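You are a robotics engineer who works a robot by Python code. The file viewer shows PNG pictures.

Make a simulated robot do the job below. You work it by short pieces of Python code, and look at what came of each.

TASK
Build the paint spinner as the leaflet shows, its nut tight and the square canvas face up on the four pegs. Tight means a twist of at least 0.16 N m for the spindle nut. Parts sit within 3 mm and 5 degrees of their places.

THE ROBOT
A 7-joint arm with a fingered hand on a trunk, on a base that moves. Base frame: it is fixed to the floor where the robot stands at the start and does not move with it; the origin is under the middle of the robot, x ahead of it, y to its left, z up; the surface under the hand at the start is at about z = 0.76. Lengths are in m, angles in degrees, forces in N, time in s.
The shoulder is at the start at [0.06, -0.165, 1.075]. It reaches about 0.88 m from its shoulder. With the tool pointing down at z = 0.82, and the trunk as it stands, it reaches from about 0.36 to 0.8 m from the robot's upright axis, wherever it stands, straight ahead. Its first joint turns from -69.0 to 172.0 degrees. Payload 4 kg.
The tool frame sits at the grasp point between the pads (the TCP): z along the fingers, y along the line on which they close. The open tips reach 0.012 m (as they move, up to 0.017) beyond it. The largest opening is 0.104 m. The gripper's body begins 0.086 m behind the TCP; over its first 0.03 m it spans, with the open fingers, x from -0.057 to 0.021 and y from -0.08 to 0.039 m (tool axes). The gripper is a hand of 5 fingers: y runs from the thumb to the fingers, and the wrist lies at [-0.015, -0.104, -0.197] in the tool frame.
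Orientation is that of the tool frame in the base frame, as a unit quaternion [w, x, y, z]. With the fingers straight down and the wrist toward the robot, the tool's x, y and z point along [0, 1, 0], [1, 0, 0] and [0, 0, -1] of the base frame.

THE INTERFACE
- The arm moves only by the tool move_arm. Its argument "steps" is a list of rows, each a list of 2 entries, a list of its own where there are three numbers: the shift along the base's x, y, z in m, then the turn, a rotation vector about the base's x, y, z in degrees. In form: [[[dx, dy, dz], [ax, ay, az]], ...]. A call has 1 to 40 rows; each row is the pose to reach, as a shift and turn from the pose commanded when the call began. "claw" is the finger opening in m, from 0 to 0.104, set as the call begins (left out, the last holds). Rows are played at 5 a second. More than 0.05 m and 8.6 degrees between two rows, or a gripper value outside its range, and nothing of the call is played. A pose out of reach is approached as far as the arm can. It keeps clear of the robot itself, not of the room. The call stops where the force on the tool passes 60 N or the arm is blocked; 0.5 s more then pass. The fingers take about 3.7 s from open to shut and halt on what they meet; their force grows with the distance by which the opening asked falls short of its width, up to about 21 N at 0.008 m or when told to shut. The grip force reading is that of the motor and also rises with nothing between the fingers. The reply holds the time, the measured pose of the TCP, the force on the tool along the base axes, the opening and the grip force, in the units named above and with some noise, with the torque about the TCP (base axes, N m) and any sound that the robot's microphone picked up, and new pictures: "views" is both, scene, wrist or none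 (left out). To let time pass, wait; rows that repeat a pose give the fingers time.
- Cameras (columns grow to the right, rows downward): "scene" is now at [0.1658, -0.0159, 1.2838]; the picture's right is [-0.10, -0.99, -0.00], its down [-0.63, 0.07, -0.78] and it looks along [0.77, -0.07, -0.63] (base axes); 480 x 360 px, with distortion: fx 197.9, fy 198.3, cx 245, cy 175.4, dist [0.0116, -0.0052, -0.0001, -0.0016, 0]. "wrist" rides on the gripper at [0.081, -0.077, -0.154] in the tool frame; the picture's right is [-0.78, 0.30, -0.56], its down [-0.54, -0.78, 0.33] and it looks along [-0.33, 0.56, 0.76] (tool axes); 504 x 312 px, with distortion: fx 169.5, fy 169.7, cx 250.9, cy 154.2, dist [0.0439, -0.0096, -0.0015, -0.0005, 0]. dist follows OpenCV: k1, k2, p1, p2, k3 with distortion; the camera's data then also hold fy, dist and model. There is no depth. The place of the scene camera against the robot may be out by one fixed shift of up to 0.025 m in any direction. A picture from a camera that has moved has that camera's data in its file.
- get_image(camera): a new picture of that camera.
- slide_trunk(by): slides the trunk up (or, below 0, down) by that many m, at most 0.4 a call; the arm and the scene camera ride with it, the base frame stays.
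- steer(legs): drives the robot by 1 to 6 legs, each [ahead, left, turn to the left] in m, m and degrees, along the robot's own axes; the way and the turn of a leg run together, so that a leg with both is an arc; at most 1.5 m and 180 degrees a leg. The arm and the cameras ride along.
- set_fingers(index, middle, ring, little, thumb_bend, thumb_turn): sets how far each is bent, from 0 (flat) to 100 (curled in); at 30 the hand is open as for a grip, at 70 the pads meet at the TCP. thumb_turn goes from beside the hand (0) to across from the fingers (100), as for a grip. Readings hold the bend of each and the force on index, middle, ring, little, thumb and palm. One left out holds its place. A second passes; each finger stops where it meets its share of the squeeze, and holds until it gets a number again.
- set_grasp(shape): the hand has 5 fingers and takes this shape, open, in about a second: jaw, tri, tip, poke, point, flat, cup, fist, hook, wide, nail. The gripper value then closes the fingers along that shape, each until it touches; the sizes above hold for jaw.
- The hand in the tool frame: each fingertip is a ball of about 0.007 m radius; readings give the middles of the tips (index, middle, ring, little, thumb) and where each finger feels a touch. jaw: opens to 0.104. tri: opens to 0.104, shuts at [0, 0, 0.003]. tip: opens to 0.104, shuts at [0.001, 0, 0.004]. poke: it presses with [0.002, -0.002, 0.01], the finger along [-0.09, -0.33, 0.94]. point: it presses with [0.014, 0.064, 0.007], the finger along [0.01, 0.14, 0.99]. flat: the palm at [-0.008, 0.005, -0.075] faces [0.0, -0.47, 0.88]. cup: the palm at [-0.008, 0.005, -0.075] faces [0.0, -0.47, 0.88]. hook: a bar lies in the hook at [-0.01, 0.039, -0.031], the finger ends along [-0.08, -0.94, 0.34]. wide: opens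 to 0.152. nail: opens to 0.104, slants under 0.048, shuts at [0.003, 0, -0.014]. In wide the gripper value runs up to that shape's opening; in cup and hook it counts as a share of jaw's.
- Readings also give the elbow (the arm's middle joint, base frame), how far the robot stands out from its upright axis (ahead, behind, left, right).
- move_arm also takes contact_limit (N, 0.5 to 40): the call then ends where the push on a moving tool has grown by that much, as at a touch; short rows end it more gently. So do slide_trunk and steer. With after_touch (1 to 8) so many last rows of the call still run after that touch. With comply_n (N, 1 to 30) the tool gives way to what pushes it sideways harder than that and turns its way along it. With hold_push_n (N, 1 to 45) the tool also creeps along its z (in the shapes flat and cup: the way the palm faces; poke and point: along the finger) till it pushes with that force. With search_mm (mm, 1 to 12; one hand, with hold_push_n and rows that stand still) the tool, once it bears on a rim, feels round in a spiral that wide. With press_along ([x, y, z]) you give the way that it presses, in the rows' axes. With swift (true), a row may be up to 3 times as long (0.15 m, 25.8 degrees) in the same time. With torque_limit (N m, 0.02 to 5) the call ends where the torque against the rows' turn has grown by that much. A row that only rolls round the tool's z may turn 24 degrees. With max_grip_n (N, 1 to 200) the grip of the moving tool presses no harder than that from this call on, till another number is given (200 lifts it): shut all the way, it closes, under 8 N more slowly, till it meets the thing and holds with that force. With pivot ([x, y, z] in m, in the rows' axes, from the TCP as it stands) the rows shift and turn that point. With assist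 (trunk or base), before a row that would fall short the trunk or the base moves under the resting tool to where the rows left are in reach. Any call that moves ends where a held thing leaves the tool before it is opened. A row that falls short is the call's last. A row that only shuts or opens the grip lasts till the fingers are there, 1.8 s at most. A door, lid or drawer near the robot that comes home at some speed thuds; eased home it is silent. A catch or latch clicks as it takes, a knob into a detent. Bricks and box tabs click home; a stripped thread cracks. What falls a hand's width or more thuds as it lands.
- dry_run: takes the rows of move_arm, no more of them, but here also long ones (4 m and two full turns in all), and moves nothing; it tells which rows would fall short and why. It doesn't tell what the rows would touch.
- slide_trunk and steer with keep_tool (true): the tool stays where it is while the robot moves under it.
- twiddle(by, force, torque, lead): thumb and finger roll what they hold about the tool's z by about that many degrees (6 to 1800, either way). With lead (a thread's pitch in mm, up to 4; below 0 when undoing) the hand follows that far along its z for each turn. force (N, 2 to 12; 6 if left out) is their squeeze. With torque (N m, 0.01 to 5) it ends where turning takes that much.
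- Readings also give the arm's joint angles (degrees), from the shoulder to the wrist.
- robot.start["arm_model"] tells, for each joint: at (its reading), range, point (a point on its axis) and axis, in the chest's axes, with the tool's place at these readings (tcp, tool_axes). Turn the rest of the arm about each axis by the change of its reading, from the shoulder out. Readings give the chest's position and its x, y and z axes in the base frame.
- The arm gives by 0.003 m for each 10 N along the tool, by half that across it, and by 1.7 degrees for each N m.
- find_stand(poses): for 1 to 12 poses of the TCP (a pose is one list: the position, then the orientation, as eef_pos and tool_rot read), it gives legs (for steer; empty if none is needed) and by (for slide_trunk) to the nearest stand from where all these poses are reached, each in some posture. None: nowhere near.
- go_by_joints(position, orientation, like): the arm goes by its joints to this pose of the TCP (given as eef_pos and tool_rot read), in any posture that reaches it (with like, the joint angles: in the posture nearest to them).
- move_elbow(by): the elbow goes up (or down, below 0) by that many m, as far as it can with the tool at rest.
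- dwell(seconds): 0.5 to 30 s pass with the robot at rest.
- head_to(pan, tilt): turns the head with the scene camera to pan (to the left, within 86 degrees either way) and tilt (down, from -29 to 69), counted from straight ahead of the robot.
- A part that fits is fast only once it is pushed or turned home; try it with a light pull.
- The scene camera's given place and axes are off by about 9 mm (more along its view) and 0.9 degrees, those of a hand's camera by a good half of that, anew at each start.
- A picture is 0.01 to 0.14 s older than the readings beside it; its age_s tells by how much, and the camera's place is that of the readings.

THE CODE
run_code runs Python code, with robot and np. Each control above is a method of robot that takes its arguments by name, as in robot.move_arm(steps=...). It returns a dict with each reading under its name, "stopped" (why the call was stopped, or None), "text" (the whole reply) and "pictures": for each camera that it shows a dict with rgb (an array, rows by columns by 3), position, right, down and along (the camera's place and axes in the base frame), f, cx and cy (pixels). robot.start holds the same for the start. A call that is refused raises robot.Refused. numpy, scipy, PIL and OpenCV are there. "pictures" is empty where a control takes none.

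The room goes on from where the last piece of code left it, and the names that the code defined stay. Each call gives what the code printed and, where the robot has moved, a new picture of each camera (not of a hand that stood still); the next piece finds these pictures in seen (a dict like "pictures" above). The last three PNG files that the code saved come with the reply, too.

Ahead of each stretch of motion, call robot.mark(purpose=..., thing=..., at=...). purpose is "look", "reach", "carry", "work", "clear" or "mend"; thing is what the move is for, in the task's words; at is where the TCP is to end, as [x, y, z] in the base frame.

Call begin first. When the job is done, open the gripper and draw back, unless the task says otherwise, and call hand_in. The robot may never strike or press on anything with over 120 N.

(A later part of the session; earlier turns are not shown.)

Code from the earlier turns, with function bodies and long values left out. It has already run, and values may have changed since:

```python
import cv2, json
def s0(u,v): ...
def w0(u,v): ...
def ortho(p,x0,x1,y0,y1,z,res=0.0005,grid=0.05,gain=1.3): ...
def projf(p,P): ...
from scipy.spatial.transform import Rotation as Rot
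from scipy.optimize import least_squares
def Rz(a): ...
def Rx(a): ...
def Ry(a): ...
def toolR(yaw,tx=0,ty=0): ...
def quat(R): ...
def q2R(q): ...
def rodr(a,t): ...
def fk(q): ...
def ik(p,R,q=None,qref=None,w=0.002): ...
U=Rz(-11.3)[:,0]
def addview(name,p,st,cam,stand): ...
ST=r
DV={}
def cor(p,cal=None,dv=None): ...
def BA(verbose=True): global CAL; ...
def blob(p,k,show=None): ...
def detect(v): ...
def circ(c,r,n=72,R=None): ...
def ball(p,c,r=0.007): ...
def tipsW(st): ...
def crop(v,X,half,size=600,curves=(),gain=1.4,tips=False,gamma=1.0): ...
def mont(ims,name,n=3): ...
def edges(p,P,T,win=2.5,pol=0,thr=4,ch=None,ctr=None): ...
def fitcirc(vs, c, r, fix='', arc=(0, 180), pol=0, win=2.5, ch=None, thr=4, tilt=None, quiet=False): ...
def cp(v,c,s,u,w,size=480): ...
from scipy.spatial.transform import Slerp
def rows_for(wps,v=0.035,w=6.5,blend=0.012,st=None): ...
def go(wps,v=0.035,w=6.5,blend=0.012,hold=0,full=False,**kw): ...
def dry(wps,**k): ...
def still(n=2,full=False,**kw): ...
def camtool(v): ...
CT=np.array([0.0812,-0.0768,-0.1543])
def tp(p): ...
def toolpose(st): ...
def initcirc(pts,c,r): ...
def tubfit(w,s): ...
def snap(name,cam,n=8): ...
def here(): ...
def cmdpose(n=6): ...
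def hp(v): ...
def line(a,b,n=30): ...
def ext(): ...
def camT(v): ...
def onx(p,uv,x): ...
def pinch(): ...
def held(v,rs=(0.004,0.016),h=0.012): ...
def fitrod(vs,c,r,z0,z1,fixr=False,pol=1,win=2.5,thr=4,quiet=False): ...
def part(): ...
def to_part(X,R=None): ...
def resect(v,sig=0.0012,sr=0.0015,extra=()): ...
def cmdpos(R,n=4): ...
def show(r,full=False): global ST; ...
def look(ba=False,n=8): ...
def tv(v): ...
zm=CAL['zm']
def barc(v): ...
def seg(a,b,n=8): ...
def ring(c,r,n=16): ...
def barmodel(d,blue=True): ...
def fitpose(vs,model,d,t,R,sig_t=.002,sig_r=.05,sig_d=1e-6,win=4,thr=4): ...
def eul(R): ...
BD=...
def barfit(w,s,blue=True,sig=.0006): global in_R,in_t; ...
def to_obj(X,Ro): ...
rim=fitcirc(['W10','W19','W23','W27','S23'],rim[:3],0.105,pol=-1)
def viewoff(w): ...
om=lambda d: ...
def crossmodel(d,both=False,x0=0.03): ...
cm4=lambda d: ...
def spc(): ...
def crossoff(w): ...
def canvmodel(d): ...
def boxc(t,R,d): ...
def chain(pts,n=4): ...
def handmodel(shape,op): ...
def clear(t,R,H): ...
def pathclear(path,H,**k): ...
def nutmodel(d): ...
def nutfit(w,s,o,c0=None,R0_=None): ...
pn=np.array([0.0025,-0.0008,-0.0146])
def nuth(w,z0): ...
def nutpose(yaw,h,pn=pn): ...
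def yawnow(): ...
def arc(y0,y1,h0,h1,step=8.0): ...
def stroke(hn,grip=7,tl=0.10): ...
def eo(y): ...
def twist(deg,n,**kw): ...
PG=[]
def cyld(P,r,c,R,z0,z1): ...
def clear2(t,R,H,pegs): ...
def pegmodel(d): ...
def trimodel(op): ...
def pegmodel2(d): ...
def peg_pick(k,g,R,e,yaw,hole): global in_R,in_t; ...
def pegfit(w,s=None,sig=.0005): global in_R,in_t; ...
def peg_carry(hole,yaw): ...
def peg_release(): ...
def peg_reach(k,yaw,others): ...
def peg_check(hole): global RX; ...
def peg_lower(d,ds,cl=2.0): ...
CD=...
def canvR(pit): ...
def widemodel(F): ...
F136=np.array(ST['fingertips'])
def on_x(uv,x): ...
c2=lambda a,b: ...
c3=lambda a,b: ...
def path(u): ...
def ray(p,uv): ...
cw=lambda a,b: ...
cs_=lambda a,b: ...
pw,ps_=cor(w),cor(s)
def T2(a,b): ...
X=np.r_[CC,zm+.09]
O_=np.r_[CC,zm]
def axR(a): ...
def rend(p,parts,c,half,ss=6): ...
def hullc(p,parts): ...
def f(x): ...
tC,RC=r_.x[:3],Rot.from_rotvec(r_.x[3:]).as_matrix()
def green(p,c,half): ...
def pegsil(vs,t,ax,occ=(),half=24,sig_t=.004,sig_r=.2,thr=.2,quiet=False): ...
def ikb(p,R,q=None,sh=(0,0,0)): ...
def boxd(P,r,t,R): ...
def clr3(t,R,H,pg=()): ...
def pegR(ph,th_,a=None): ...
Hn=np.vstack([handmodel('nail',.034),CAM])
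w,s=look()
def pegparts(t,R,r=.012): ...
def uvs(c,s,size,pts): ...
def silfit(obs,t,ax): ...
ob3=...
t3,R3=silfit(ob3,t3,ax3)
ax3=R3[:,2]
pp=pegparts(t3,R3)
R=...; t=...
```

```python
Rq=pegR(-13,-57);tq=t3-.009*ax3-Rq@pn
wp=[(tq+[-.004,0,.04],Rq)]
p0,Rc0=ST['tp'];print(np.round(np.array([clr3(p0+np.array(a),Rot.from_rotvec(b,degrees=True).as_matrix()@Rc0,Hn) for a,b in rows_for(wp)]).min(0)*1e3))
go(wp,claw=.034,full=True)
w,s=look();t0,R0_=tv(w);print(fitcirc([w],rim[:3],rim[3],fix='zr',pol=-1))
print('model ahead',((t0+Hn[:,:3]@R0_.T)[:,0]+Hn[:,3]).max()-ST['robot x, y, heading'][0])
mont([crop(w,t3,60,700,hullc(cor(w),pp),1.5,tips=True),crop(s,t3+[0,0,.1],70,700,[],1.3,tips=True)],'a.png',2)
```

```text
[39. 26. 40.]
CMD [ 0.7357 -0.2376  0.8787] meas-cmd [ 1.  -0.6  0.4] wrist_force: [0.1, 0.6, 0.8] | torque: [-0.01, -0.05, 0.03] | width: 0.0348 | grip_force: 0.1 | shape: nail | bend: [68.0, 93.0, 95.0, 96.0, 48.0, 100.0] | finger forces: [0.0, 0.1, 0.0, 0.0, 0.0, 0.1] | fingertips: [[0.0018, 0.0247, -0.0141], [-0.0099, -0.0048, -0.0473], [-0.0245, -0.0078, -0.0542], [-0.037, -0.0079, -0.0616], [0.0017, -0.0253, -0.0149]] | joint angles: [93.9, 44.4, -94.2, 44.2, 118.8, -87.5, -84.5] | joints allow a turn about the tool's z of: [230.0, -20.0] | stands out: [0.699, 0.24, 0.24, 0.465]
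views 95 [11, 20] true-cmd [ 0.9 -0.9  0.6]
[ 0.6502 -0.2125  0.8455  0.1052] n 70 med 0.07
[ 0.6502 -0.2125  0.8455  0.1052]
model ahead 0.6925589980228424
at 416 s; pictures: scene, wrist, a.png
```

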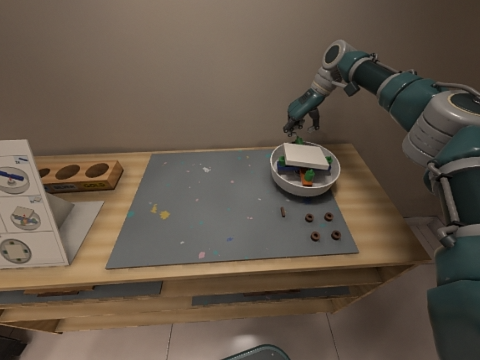

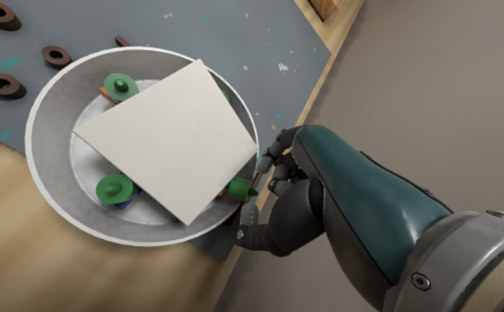

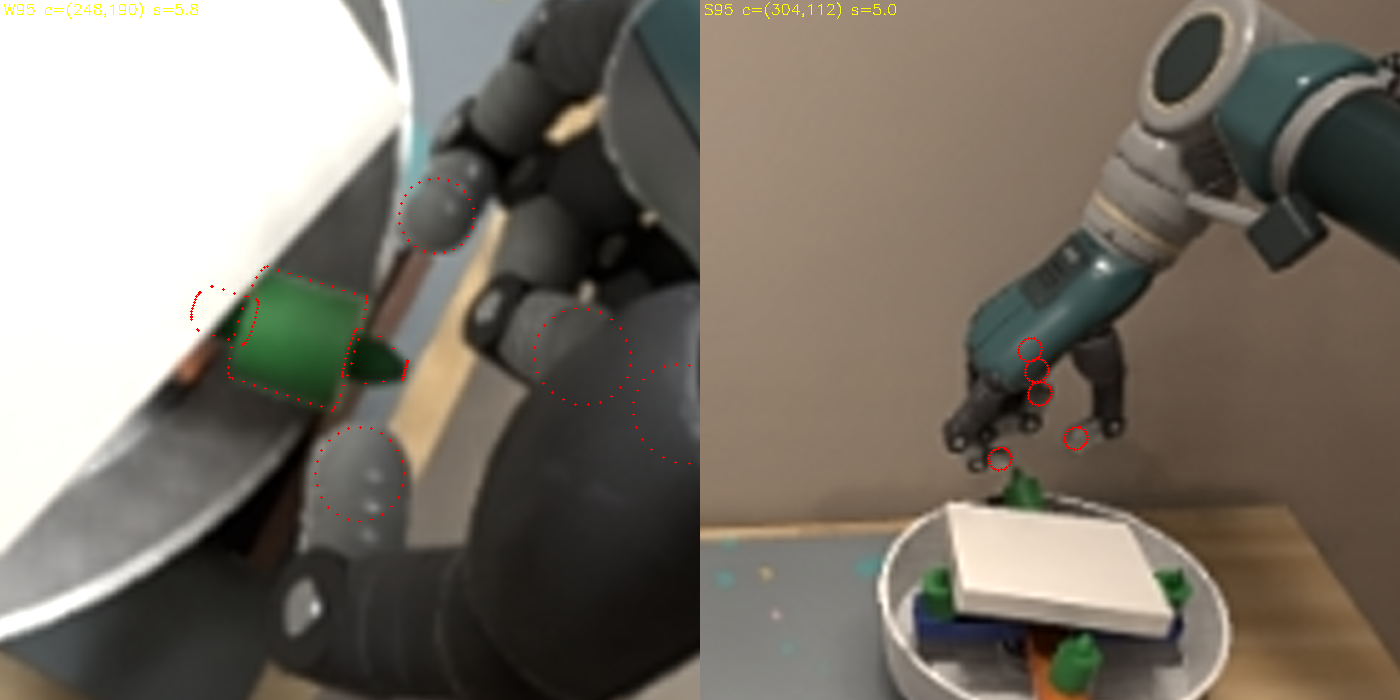

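```python
def facemodel(d):
    a,b,th=d;C=[[b,-a,0],[b,a,0],[-b,a,0],[-b,-a,0]]
    S=[seg(C[i],C[(i+1)%4],16) for i in range(4)]
    return np.vstack([s[0] for s in S]),np.vstack([s[1] for s in S])
tC,RC,d_,P_=fitpose(['W93','W94',w,s,'S94'],facemodel,CD,tC,RC,sig_t=.003,sig_r=.03,sig_d=.001,win=3);print(tC-O_,eul(RC),d_)
ob3+=[(w,0,uvs((248,190),5.83,700,[(268,269),(366,299),(335,408),(232,375),(320,283),(285,393)])),(w,1,uvs((248,190),5.83,700,[(405,372)]))]
t3,R3=silfit(ob3,t3,ax3);ax3=R3[:,2]
for ph in(-8,-12,-16):
  for dd in (.007,.009):
    R=pegR(ph,-53);t=t3-dd*ax3-R@np.array([.002,0,-.0145]);print(ph,dd,np.round(clr3(t,R,Hn)*1e3,1))
print(on_x(np.array([248+(305-350)/5.83,190+(608-350)/5.83]),.009))
```

```text
fit n 290 med 0.15
[ 0.0136 -0.0025  0.099 ] [68.07 -4.17 13.33] [0.0602 0.0599 0.0161]
peg [ 95.5 -23.5  88.6] tilt 56.9 az 1 res [-0.3  0.6  0.6  0.1  0.7  1.  -0.5  0.5  0.   0.5 -0.5 -0.4  0.2 -0.   0.6  0.5  0.9  0.5  0.8  0.6  0.4  0.5  0.3  0.2 -0.  -0.2 -0.1  0.2  0.1  0.4  0.
 -0.2  0.4  0.1  0.2 -0.1]
-8 0.007 [ 4.6  1.4 16.5]
-8 0.009 [ 4.3 -0.3 18.1]
-12 0.007 [ 6.2  1.5 21.6]
-12 0.009 [ 6.  -0.4 23.3]
-16 0.007 [ 5.1  1.8 26.4]
-16 0.009 [ 5.8  0.  28.1]
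[ 0.009  -0.0481 -0.0241]
at 416 s; pictures: none, as the robot has not moved
```

```python
pn2=np.array([.002,-.0003,-.0145]);Rq=pegR(-17,-53);e=tv(w)[0]-ST['tp'][0]
tq=t3-.0075*ax3-Rq@pn2-0.7*e
go([(tq+[0,0,.018],Rq),(tq,Rq)],v=.008,blend=.003,contact_limit=2.0)
w,s=look();t0,R0_=tv(w);pp=pegparts(t3,R3)
print('tips in peg frame',np.round((t0+np.array(ST['fingertips'])[[0,4]]@R0_.T-t3)@np.stack([np.cross(Rq[:,1],ax3),Rq[:,1],ax3],1)*1e3,1))
mont([crop(w,t3,50,700,hullc(cor(w),pp),1.5,tips=True),crop(s,t3,25,700,[],1.3,tips=True)],'a.png',2)
```

```text
CMD [ 0.7393 -0.2384  0.8426] meas-cmd [ 0.8 -1.2  0.7] wrist_force: [-0.6, 0.1, 1.8] | torque: [0.04, -0.07, 0.05] | width: 0.0333 | grip_force: 0.0 | finger forces: [0.9, 0.0, 0.0, 0.1, 0.0, 0.0] | touch: [[-0.0008, 0.0425, -0.0121], -, -, -, -] | joint angles: [90.5, 41.0, -94.7, 39.6, 116.5, -86.7, -82.7] | stopped in row 7: the force on the tool changed by as much as was asked; the commanded pose now lies on the row's line, as far along as the tool got
views 96 [7, 20] true-cmd [ 0.7 -0.5  0.7]
tips in peg frame [[ -2.4  23.5  -6.6]
 [ -3.  -25.7  -5. ]]
at 418 s; pictures: scene, wrist, a.png
```

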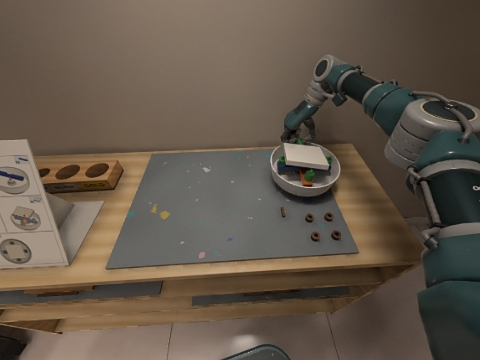

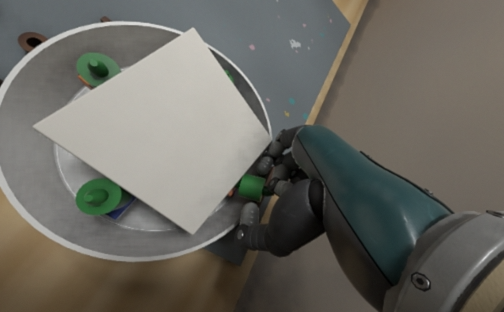

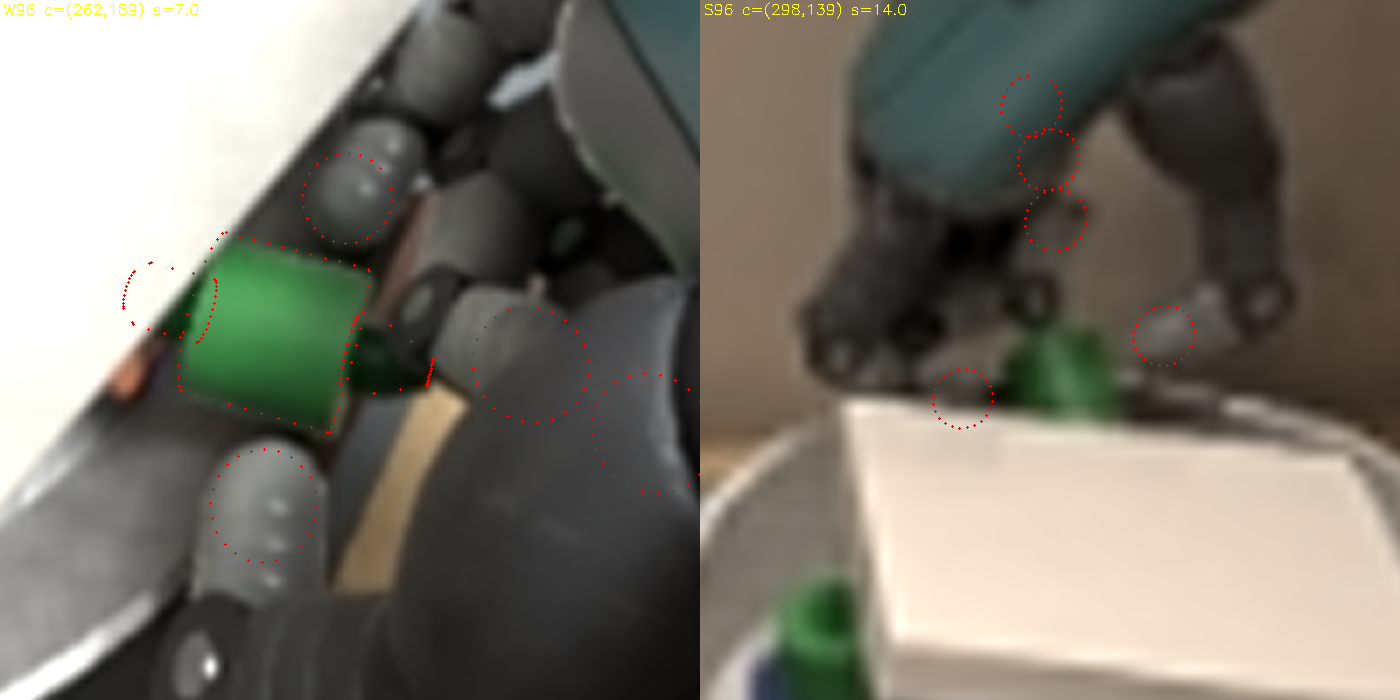

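```python
Rq=pegR(-10,-53);e=tv(w)[0]-ST['tp'][0];tq=t3-.0075*ax3-Rq@pn2-e
go([(tq,Rq)],v=.004,w=3,contact_limit=2.5)
w,s=look();t0,R0_=tv(w)
def tipspeg(): return np.round((t0+np.array(ST['fingertips'])[[0,4]]@R0_.T-t3)@np.stack([np.cross(Rq[:,1],ax3),Rq[:,1],ax3],1)*1e3,1)
tpg=tipspeg();print(tpg)
ims=[crop(w,t3,50,700,hullc(cor(w),pp),1.5,tips=True)]
if abs(tpg[:,0].mean())<1.6 and max(ST['finger forces'])<.5:
    still(2,claw=0.0,max_grip_n=6,full=True);w,s=look();t0,R0_=tv(w);print(tipspeg())
    ims+=[crop(w,t3,50,700,hullc(cor(w),pp),1.5,tips=True)]
mont(ims+[crop(s,t3,25,700,[],1.3,tips=True)],'a.png',len(ims)+1)
```

```text
CMD [ 0.739  -0.2374  0.839 ] meas-cmd [1.8 0.  0.1] wrist_force: [-0.1, -0.1, -0.3] | torque: [0.01, 0.0, 0.0] | width: 0.034 | grip_force: 0.1 | finger forces: [0.0, 0.1, 0.0, 0.1, 0.1, 0.0] | joint angles: [88.4, 38.0, -91.8, 30.6, 119.9, -91.8, -91.4]
views 97 [8, 20] true-cmd [ 1.3 -0.1  0.3]
[[  0.6  25.3  -7.6]
 [  0.1 -24.9  -6.7]]
CMD [ 0.7396 -0.2373  0.8389] meas-cmd [-0.1  0.1 -0.4] wrist_force: [0.0, -0.5, 0.3] | mean force: [0.02, 0.13, 0.37] | torque: [-0.01, 0.02, -0.03] | width: 0.0171 | grip_force: 6.2 | shape: nail | bend: [73.0, 100.0, 100.0, 100.0, 50.0, 100.0] | finger forces: [8.5, 0.0, 0.1, 0.0, 8.6, 0.1] | fingertips: [[0.0033, 0.0141, -0.013], [-0.0087, -0.0032, -0.058], [-0.0249, -0.0061, -0.0652], [-0.0365, -0.0054, -0.0701], [0.002, -0.0202, -0.0147]] | touch: [[0.0036, 0.01, -0.0131], -, -, -, [0.0029, -0.0142, -0.0159]] | joint angles: [88.3, 38.3, -91.7, 31.0, 119.8, -91.6, -91.2] | joints allow a turn about the tool's z of: [220.0, 0.0] | stands out: [0.707, 0.24, 0.24, 0.477]
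views 98 [9, 21] true-cmd [-0.3 -0.4 -0.5]
[[  0.9  14.5 -10.5]
 [  0.3 -19.8  -8.4]]
at 423 s; pictures: scene, wrist
```

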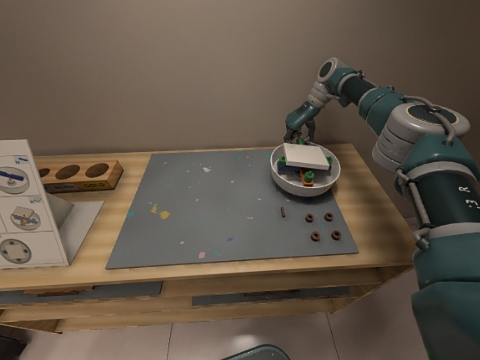

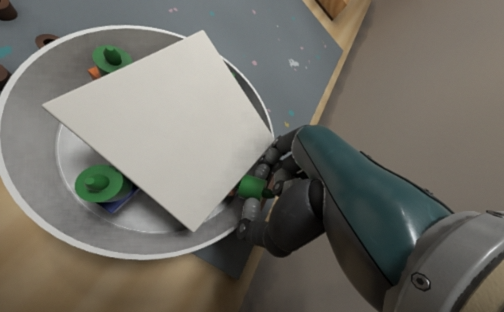

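```python
p0,Rc0=ST['tp'];ey=Rc0[:,1]
er=lambda a:Rot.from_rotvec(-ey*np.radians(a)).as_matrix()@Rc0
pin0=p0+Rc0@pn2;print((er(20)@Rc0.T@ax3))
robot.mark(purpose='mend',thing='peg',at=(PG[0][:3]-[0,0,.015]).tolist())
go([(pin0+[.004,0,.010]-er(7)@pn2,er(7)),(pin0+[.004,0,.03]-er(18)@pn2,er(18)),(pin0+[-.005,0,.07]-er(30)@pn2,er(30))],v=.008,w=4,blend=.003,full=True)
w,s=look();t0,R0_=tv(w)
in_t=Rc0.T@(t3-p0)+[0,-.0027,0];in_R=Rc0.T@R3
pp=pegparts(t0+R0_@in_t,R0_@in_R)
mont([crop(w,t0+R0_@in_t,40,700,hullc(cor(w),pp),1.5),crop(s,X+[0,0,.03],45,700,hullc(cor(s),pp)+boxc(tC,RC,CD),1.3)],'a.png',2)
qn=np.array(ST['joint angles'])
for k in range(4):
  for yw in(0,30,60,90):
    R=toolR(yw,0,-53);q_,e_=ikb(PG[k][:3]-R@in_t,R);print(k,yw,round(e_*1e3,1),np.round(q_),np.round(R@in_R[:,2],2))
```

```text
[0.6034 0.0672 0.7946]
CMD [ 0.7415 -0.2376  0.9116] meas-cmd [ 1.6 -0.2 -1.1] wrist_force: [-0.1, -0.6, -0.3] | torque: [-0.03, 0.02, 0.0] | width: 0.0172 | grip_force: 5.8 | shape: nail | bend: [73.0, 100.0, 100.0, 100.0, 50.0, 100.0] | finger forces: [7.7, 0.0, 0.0, 0.0, 7.6, 0.0] | fingertips: [[0.0032, 0.0124, -0.0129], [-0.0087, -0.0032, -0.058], [-0.0246, -0.0041, -0.0649], [-0.0365, -0.0054, -0.0701], [0.001, -0.0205, -0.0145]] | touch: [[0.0032, 0.0091, -0.0119], -, -, -, [0.002, -0.0148, -0.0147]] | joint angles: [91.2, 61.4, -85.6, 72.4, 112.8, -66.8, -88.9] | joints allow a turn about the tool's z of: [50.0, -110.0] | stands out: [0.672, 0.24, 0.24, 0.522]
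views 99 [7, 22] true-cmd [ 0.9 -0.  -0.9]
0 0 0.3 [  90.   53. -128.  136.   20. -112.   72.] [-0.  0.  1.]
0 30 16.2 [ 10.  72. -47. 141. -12. -77.  26.] [-0.  0.  1.]
0 60 0.1 [ 22.  96. -66. 140. -27. -36.  39.] [-0.  0.  1.]
0 90 0.3 [ 109.  107. -137.  127.  123.  -18. -129.] [-0. -0.  1.]
1 0 0.1 [  17.   66.  -48.  138.   -6. -106.   34.] [-0.  0.  1.]
1 30 8.9 [ 13.  90. -55. 141. -14. -67.  41.] [-0.  0.  1.]
1 60 0.2 [ 44. 104. -89. 135. -40. -24.  52.] [-0.  0.  1.]
1 90 0.1 [ 117.  117. -137.  121.  125.  -34. -134.] [-0. -0.  1.]
2 0 18.2 [ 100.   41. -144.  141.   32. -112.   92.] [-0.  0.  1.]
2 30 54.2 [ 13.  72. -64. 141. -26. -82.  34.] [-0.  0.  1.]
2 60 28.4 [ 25. 100. -80. 141. -49. -37.  56.] [-0.  0.  1.]
2 90 0.2 [ 107.  119. -137.  134.  113.  -23. -126.] [-0. -0.  1.]
3 0 25.8 [  15.   65.  -54.  141.  -12. -112.   38.] [-0.  0.  1.]
3 30 45.9 [ 18.  91. -73. 141. -29. -68.  51.] [-0.  0.  1.]
3 60 3.6 [  99.  124. -136.  141.    8.  -14.  -13.] [-0.  0.  1.]
3 90 0.1 [ 113.  129. -133.  128.  119.  -39. -134.] [-0. -0.  1.]
at 426 s; pictures: scene, wrist, a.png
```

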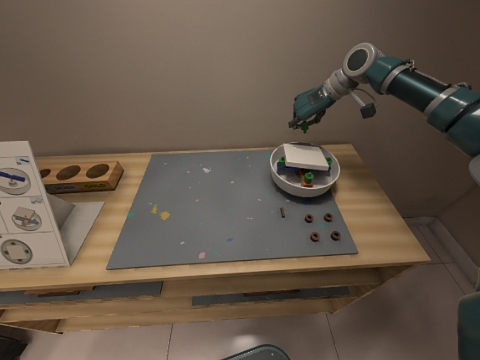

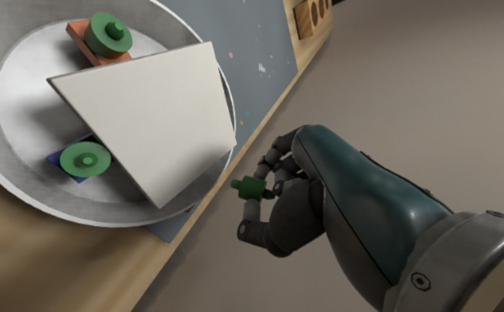

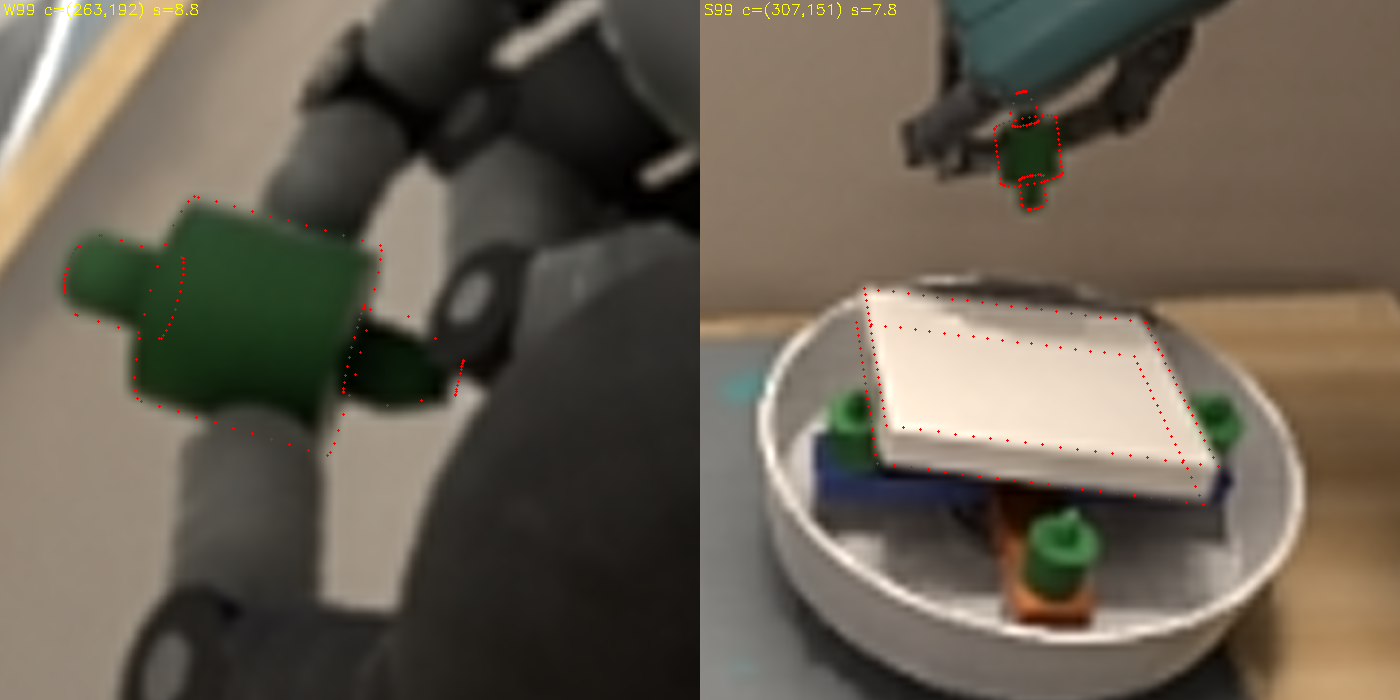

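```python
obh=[(w,0,uvs((263,192),8.75,700,[(196,200),(376,256),(136,392),(280,226),(175,410),(350,320),(333,385),(135,345)])),(w,2,uvs((263,192),8.75,700,[(100,234),(63,285),(85,316),(150,244),(125,326)])),(w,1,uvs((263,192),8.75,700,[(445,398),(400,408),(395,322)]))]
th_,Rh_=silfit(obh,t0+R0_@in_t,(R0_@in_R)[:,2]);print(R0_.T@(th_-t0),in_t,R0_.T@Rh_[:,2],in_R[:,2])
p0,Rc0=ST['tp']
for k in(0,1):
  for yw in(0,45,75,90,105):
    R=toolR(yw,0,-53);t=PG[k][:3]-R@in_t
    print(k,yw,robot.dry_run(steps=rows_for([(np.r_[t[:2]+[.01,0],zm+.165],R),(t+[0,0,.03],R),(t,R)]))['text'].split('fingertips')[0].strip()[:150])
```

```text
peg [ 91.3 -25.4 157.8] tilt 32.3 az 8 res [ 0.2 -0.3  0.5  0.2  0.   0.5  0.2 -0.2  0.3  0.3 -0.3 -0.3  0.  -0.3 -0.1 -0.2]
[-0.0059 -0.0024 -0.0152] [-0.0043 -0.0034 -0.0195] [-0.8437 -0.0105 -0.5368] [-0.7971 -0.0013 -0.6039]
0 0 every row is in reach
0 45 would fall short: row 8, 9, 10, 11, 12, 13, 14 (row 8: joint 4 at its end (1 is at the shoulder); short by 0.013 m and 3.0 degrees; another posture of
0 75 every row is in reach
0 90 every row is in reach
0 105 every row is in reach
1 0 would fall short: row 15, 16 (row 15: joint 4 at its end (1 is at the shoulder); short by 0.017 m and 4.0 degrees; another posture of the arm reaches 
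1 45 would fall short: row 9, 10, 11, 12, 13 (row 9: joint 4 at its end (1 is at the shoulder); short by 0.023 m and 4.0 degrees; another posture of the ar
1 75 every row is in reach
1 90 every row is in reach
1 105 every row is in reach
at 426 s; pictures: scene, wrist
```

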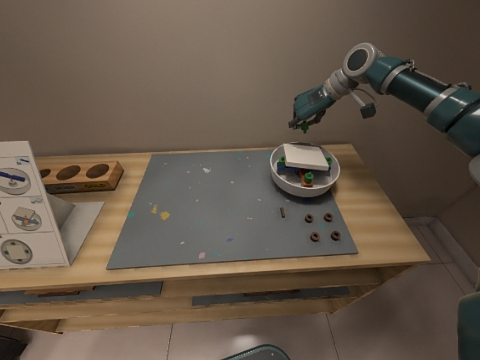

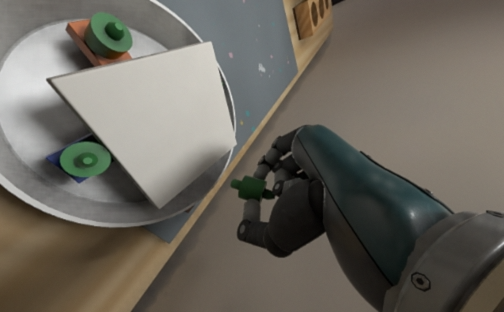

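```python
in_t=(R0_.T@(th_-t0)+in_t)/2;in_R=axR(R0_.T@Rh_[:,2]+in_R[:,2])
def upR(R):  # smallest turn of the tool that makes the held axis vertical
    return axR(R@in_R[:,2]).T@R
Rs0=upR(toolR(95,0,-55));ts=PG[0][:3]-Rs0@in_t
go([(np.r_[ts[:2]+[.06,-.015],zm+.165],Rs0),(np.r_[ts[:2],zm+.12],Rs0),(ts+[0,0,.028],Rs0)],v=.025,w=5,full=True)
w,s=look();t0,R0_=tv(w);th_=t0+R0_@in_t;pp=pegparts(th_,R0_@in_R)
st0=PG[0][:3]-[0,0,.022];cs2=[circ(st0,.006,24),circ(st0,.014,36),circ(st0-[0,0,.0125],.014,36)]
print('cam z',cor(w)['position']-[0,0,zm])
mont([crop(w,th_-[0,0,.03],50,700,hullc(cor(w),pp)+cs2,1.5),crop(s,th_-[0,0,.02],22,700,hullc(cor(s),pp)+cs2,1.3)],'a.png',2)
```

```text
CMD [ 0.5115 -0.1635  0.818 ] meas-cmd [-0.5 -0.9 -0.8] wrist_force: [-1.1, 0.1, -0.4] | torque: [-0.05, 0.01, 0.0] | width: 0.0172 | grip_force: 5.8 | shape: nail | bend: [73.0, 100.0, 100.0, 100.0, 50.0, 100.0] | finger forces: [7.7, 0.1, 0.0, 0.0, 7.6, 0.1] | fingertips: [[0.0032, 0.0124, -0.0129], [-0.0087, -0.0032, -0.058], [-0.0246, -0.0041, -0.0649], [-0.0365, -0.0054, -0.0701], [0.001, -0.0205, -0.0145]] | touch: [[0.0033, 0.0097, -0.0116], -, -, -, [0.001, -0.0149, -0.0152]] | joint angles: [88.7, 105.0, -116.1, 127.5, 142.3, -20.5, -146.5] | joints allow a turn about the tool's z of: [30.0, -120.0] | stands out: [0.411, 0.24, 0.24, 0.57]
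views 100 [4, 21] true-cmd [-0.4 -1.  -0.6]
cam z [ 0.3462 -0.2511  0.0669]
at 430 s; pictures: scene, wrist, a.png
```

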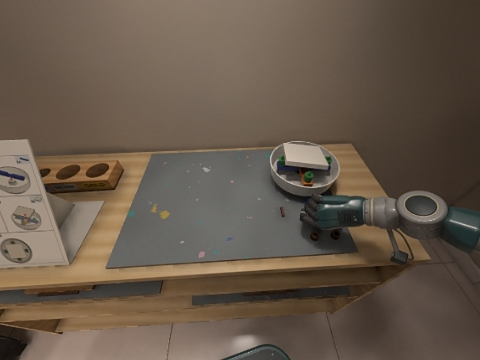

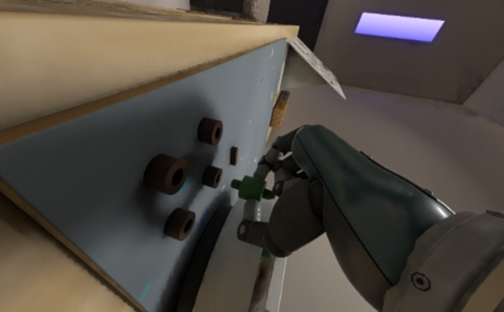

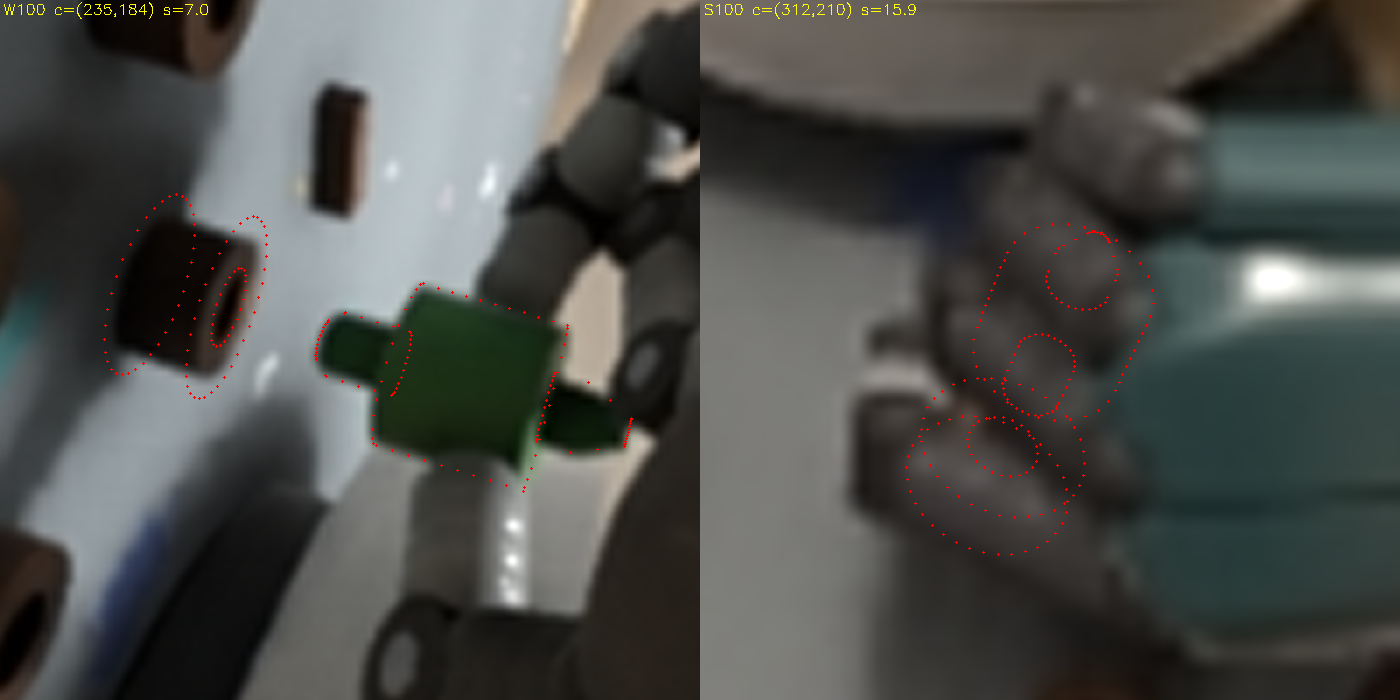

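```python
m_=np.array([.0021,-.003,-.0135]);a_=in_R[:,2];d_=m_-in_t;print('pinch off axis',d_-a_*(d_@a_),'along',d_@a_)
rv=in_t-CT;rv/=np.linalg.norm(rv);in_t=in_t+0.7*rv*((d_-a_*(d_@a_))@rv)
fs=fitcirc([w],st0,.0108,fix='z',win=2);print(fs[:3]-st0)
fs2=fitcirc(['W95','W93','S94'],st0,.0108,fix='',win=2);print(fs2[:3]-st0)
th_=t0+R0_@in_t;tipv=th_-.034*(R0_@a_);print('tip-hole',(tipv-st0)*1e3,'shoulder',(th_-st0)*1e3)
```

```text
pinch off axis [ 0.0005 -0.0001 -0.0008] along -0.008116608630417852
[ 0.5004 -0.1675  0.7819  0.0107] n 61 med 0.11
[ 0.0001 -0.0002  0.    ]
[ 0.4977 -0.1649  0.7771  0.0112] n 136 med 0.15
[-0.0026  0.0024 -0.0048]
tip-hole [-0.7524 -1.2648 15.5368] shoulder [-0.9533 -1.3522 49.536 ]
at 430 s; pictures: none, as the robot has not moved
```

```python
peg_lower(tipv-st0,th_-st0,cl=2.0)
w,s=look();t0,R0_=tv(w);th_=t0+R0_@in_t;pp=pegparts(th_,R0_@in_R);print('shoulder',(th_-st0)*1e3)
mont([crop(w,th_-[0,0,.02],40,700,hullc(cor(w),pp)+cs2[:1],1.7)],'a.png',1)
```

```text
CMD [ 0.5123 -0.1621  0.8008] meas-cmd [-0.7 -0.5 -0.3] wrist_force: [0.4, -0.5, 0.1] | torque: [-0.01, 0.0, -0.01] | width: 0.0174 | grip_force: 5.9 | finger forces: [7.8, 0.0, 0.0, 0.0, 8.2, 0.1] | touch: [[0.0032, 0.0069, -0.0128], -, -, -, [0.0017, -0.0143, -0.0157]] | joint angles: [94.6, 104.3, -124.3, 126.2, 142.9, -19.5, -149.5] | stopped in row 7: the force on the tool changed by as much as was asked; the commanded pose now lies on the row's line, as far along as the tool got
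views 101 [3, 21] true-cmd [-0.8 -1.2 -0.3]
shoulder [-0.5026 -0.2028 32.6575]
at 432 s; pictures: scene, wrist, a.png
```

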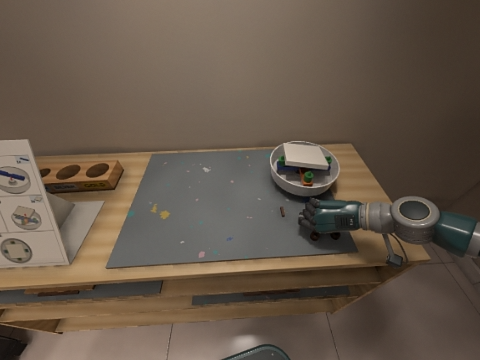

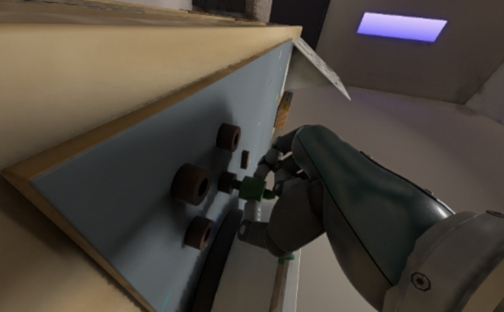

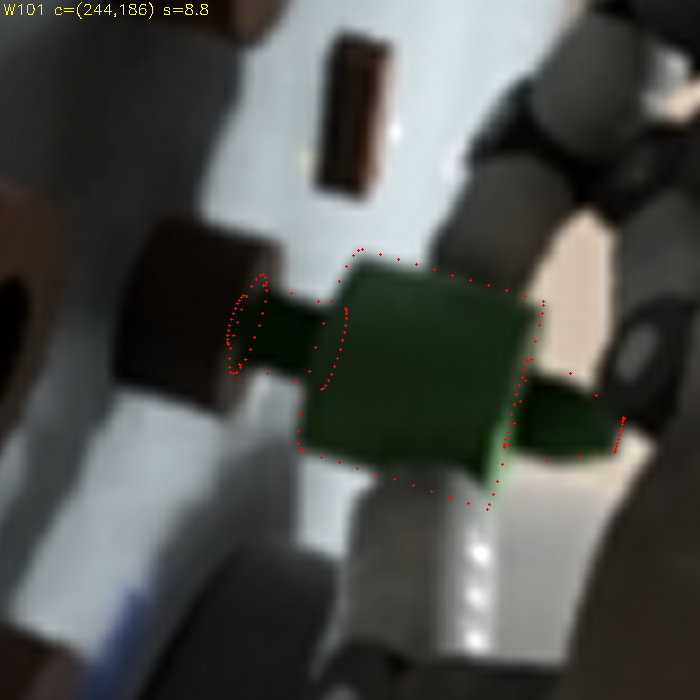

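```python
show(robot.move_arm(steps=[[[0.0003,0.0002,-z],[0,0,0]] for z in np.linspace(.0017,.010,6)],contact_limit=2.5))
w,s=look();t0,R0_=tv(w);th_=t0+R0_@in_t;pp=pegparts(th_,R0_@in_R);print('shoulder',(th_-st0)*1e3)
mont([crop(w,th_-[0,0,.02],40,700,hullc(cor(w),pp)+cs2[:1],2.0)],'a.png',1)
```

```text
CMD [ 0.5127 -0.1619  0.7908] meas-cmd [-1.1 -0.5  0.1] wrist_force: [0.2, -1.9, 1.1] | torque: [-0.01, -0.03, 0.02] | width: 0.0173 | grip_force: 5.6 | finger forces: [7.4, 0.0, 0.0, 0.0, 8.9, 0.0] | touch: [[0.0031, 0.0083, -0.0123], -, -, -, [0.0004, -0.0141, -0.0147]] | joint angles: [96.5, 103.5, -127.7, 125.3, 145.1, -18.8, -152.7]
views 102 [1, 21] true-cmd [-0.5 -1.1  0.2]
shoulder [ 0.1744  0.2543 23.1188]
at 433 s; pictures: scene, wrist, a.png
```

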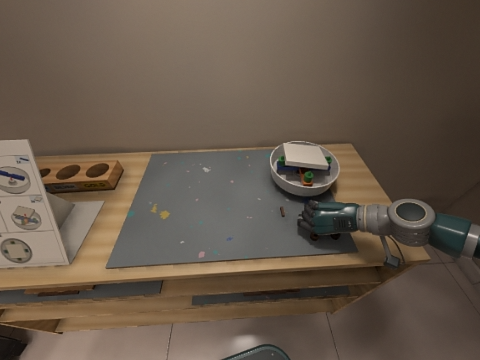

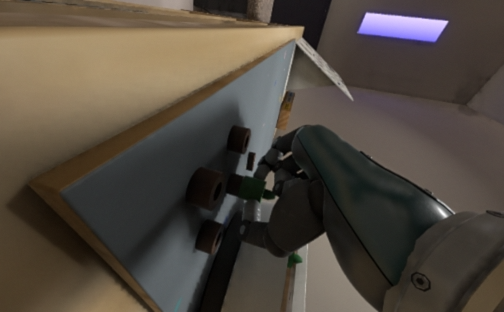

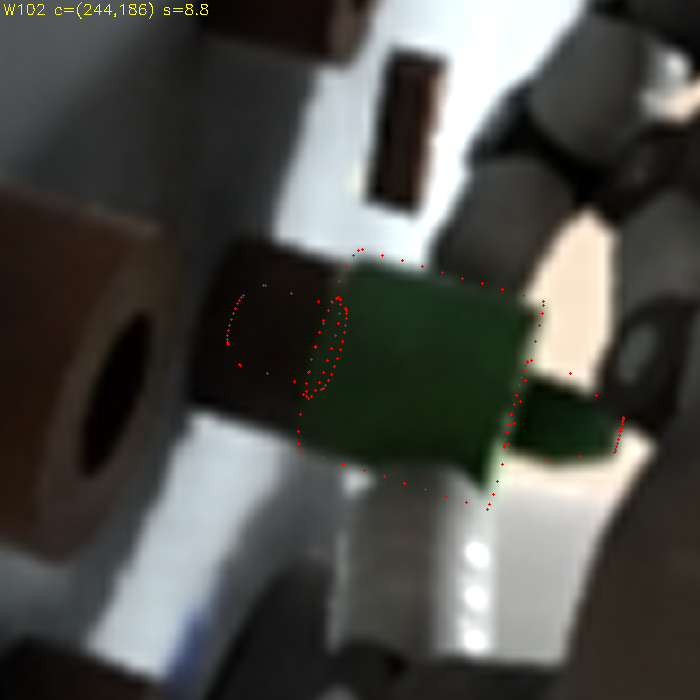

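```python
ims=[]
for v in('W88','W89','W90','W91'):
    ims.append(crop(v,(228,250),25,400,[],1.3,gamma=.8))
for v in('W88','W89','W90','W91'):
    ims.append(crop(v,(268,145),16,400,[],1.3,gamma=.8))
for im in ims:
    for q in(100,200,300): cv2.line(im,(q,0),(q,400),(0,255,255),1);cv2.line(im,(0,q),(400,q),(0,255,255),1)
mont(ims,'b.png',4)
tC,RC,d_,P_=fitpose(['W99','S99','S100','S101',s],facemodel,CD,tC,RC,sig_t=.004,sig_r=.05,win=5);print(tC-O_,eul(RC))
tb,Rc,_,Pb=fitpose(['W99',s],cm4,BD,O_+[0,0,.066],Rz(71),sig_t=[.001,.001,.0006],sig_r=[.05,.05,.05]);print(tb-O_,eul(Rc))
mont([crop('W99',X,120,800,boxc(tC,RC,CD)+[Pb],1.3),crop(s,X,40,800,boxc(tC,RC,CD)+[Pb],1.3)],'a.png',2)
```

```text
fit n 315 med 0.11
[ 0.0132 -0.0019  0.0992] [69.13 -3.92 12.21]
fit n 131 med 0.35
[0.0005 0.0006 0.0672] [72.21 -0.69  0.16]
at 433 s; pictures: b.png, a.png
```

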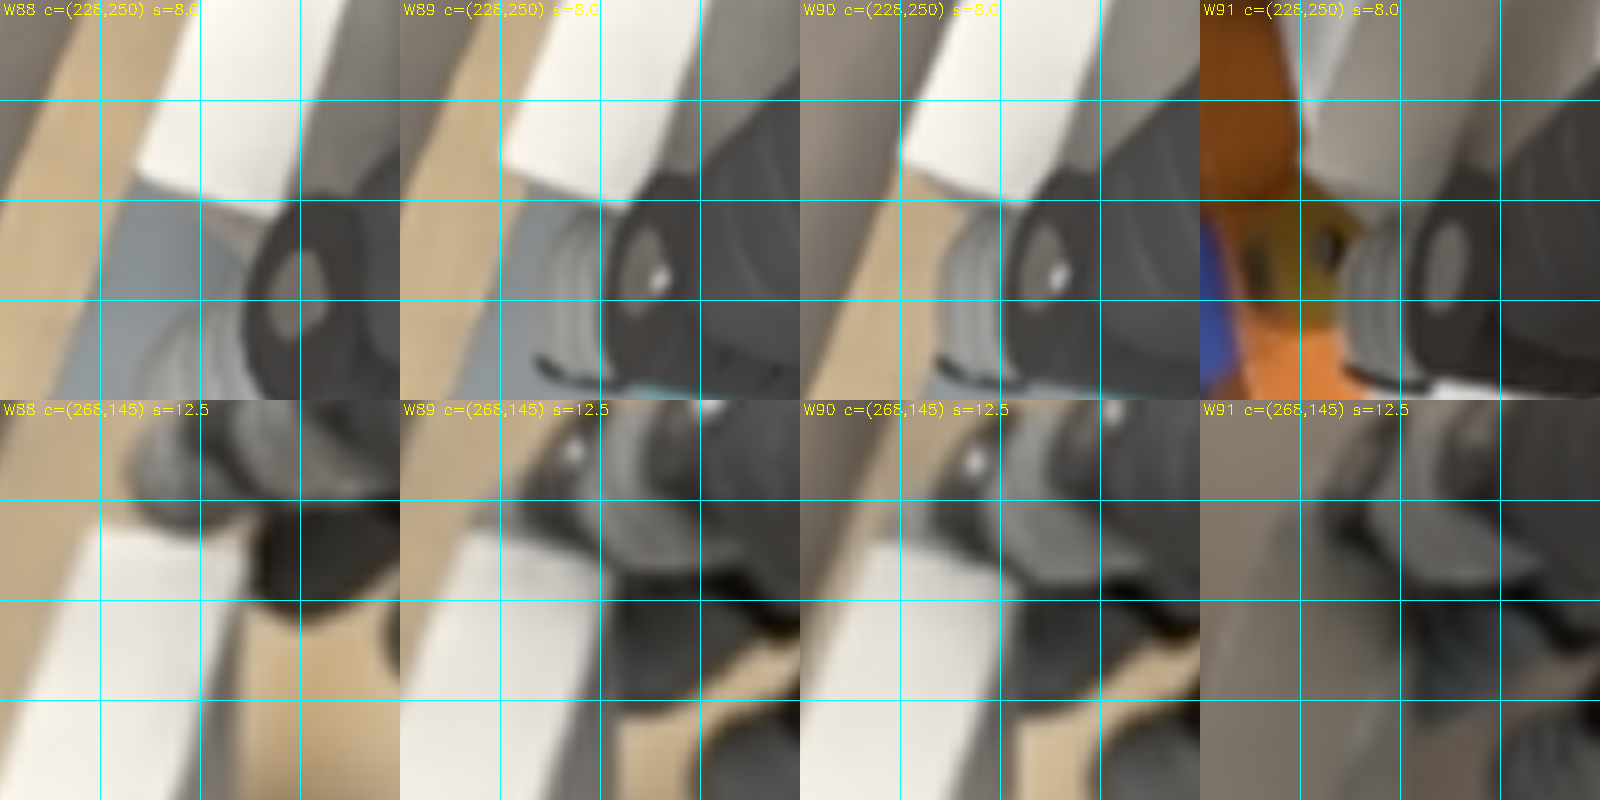

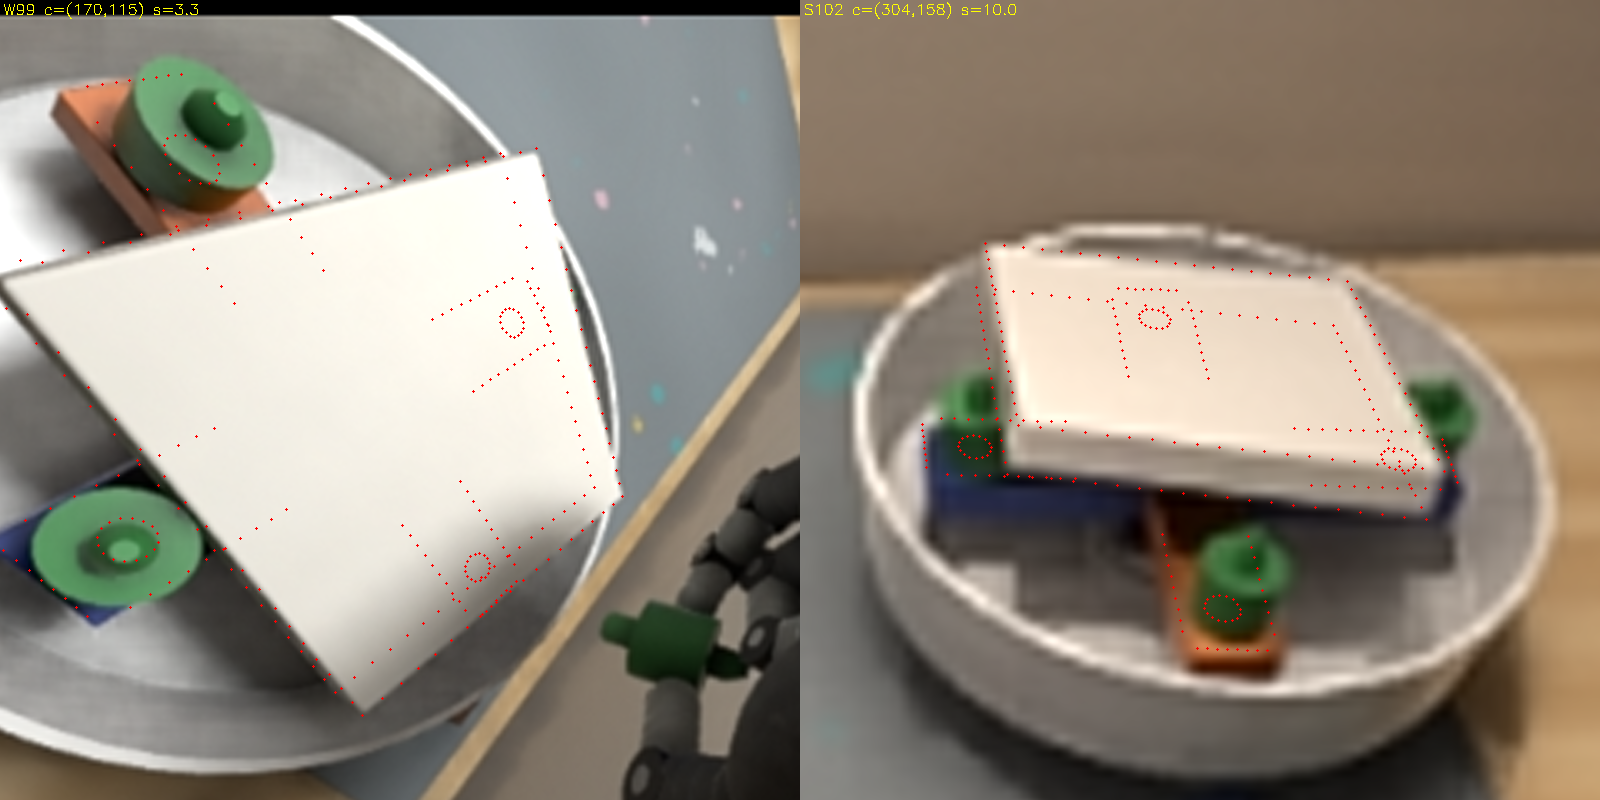

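```python
FC=np.array([[.0066,.0668,-.0015],[-.0102,.0665,-.001],[-.0268,.0665,-.004],[-.043,.057,-.018],[0,-.066,-.002]])
def canv_grasp(t,R,xo,dep):
    Rt=R@np.diag([1,-1,-1]);return t+R@[xo,0,-dep]-Rt@[0,0,-.0015],Rt
gC,RgC=canv_grasp(tC,RC,.034,.0088)
pegs3=[tb+Rc@Rz(90*k)@[.066,0,0]+[0,0,h] for k,h in((0,.021),(1,.025),(2,.025))]
print('pegs in canvas frame',np.round((np.array(pegs3+[tb+Rc@[0,-.078,0]])-tC)@RC*1e3))
for F in(F136,FC): print(np.round(clear2(gC,RgC,widemodel(F),pegs3)*1e3,1),np.round((gC+F@RgC.T-tb)@Rc*1e3).tolist())
peg_release()
p0,Rc0=ST['tp']
robot.mark(purpose='mend',thing='square canvas',at=gC.tolist())
Rm=Slerp([0,1],Rot.from_matrix([Rc0,RgC]))(.3).as_matrix()
wp=[(p0+[0,0,.04],Rc0),(np.r_[.57,-.185,zm+.16],Rm)]
dry(wp+[(gC+RC[:,2]*.06,RgC),(gC,RgC)])
go(wp,v=.025,w=5.5,blend=.008)
show(robot.set_grasp(shape='wide'))
```

```text
pegs in canvas frame [[ 63.  13. -18.]
 [ -6.  76. -23.]
 [-68.   8.  -5.]
 [ -0. -70. -18.]]
[ 5.7 19.6 54.1 25. ] [[39.0, -85.0, 15.0], [22.0, -87.0, 15.0], [6.0, -87.0, 17.0], [-12.0, -86.0, 36.0], [39.0, 58.0, 46.0]]
[ 9.5 26.7 46.6 23.3] [[40.0, -78.0, 12.0], [24.0, -77.0, 10.0], [7.0, -77.0, 12.0], [-10.0, -70.0, 27.0], [39.0, 52.0, 40.0]]
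CMD [ 0.5126 -0.1621  0.7906] meas-cmd [-0.8  0.   0. ] wrist_force: [-0.2, 0.3, -0.1] | mean force: [-0.17, -0.51, 0.44] | torque: [0.0, 0.0, 0.05] | width: 0.0354 | grip_force: 0.1 | finger forces: [0.1, 0.0, 0.0, 0.0, 0.0, 0.0] | joint angles: [96.7, 103.5, -127.9, 125.3, 145.2, -18.7, -152.9]
every row is in reach
fingertips at the last pose, as now bent (base frame): [[0.699, -0.189, 0.869], [0.675, -0.194, 0.907], [0.668, -0.21, 0.916], [0.663, -0.22, 0.922], [0.653, -0.174, 0.881]]
CMD [ 0.5696 -0.1852  0.9293] meas-cmd [ 0.7 -0.2 -0.2] wrist_force: [-0.5, -0.5, 0.4] | torque: [-0.04, 0.02, -0.01] | width: 0.0347 | grip_force: 0.0 | finger forces: [0.0, 0.0, 0.0, 0.0, 0.0, 0.0] | joint angles: [66.1, 100.1, -68.0, 130.8, 82.7, -28.2, -32.9]
CMD [ 0.57   -0.1854  0.9294] meas-cmd [ 0.1 -0.2 -0.3] wrist_force: [0.1, -0.2, 1.1] | torque: [0.03, -0.03, 0.02] | width: 0.1472 | grip_force: 0.1 | finger forces: [0.0, 0.1, 0.0, 0.1, 0.0, 0.0] | joint angles: [66.1, 100.2, -68.0, 130.8, 82.7, -28.1, -32.9]
at 439 s; pictures: scene, wrist
```

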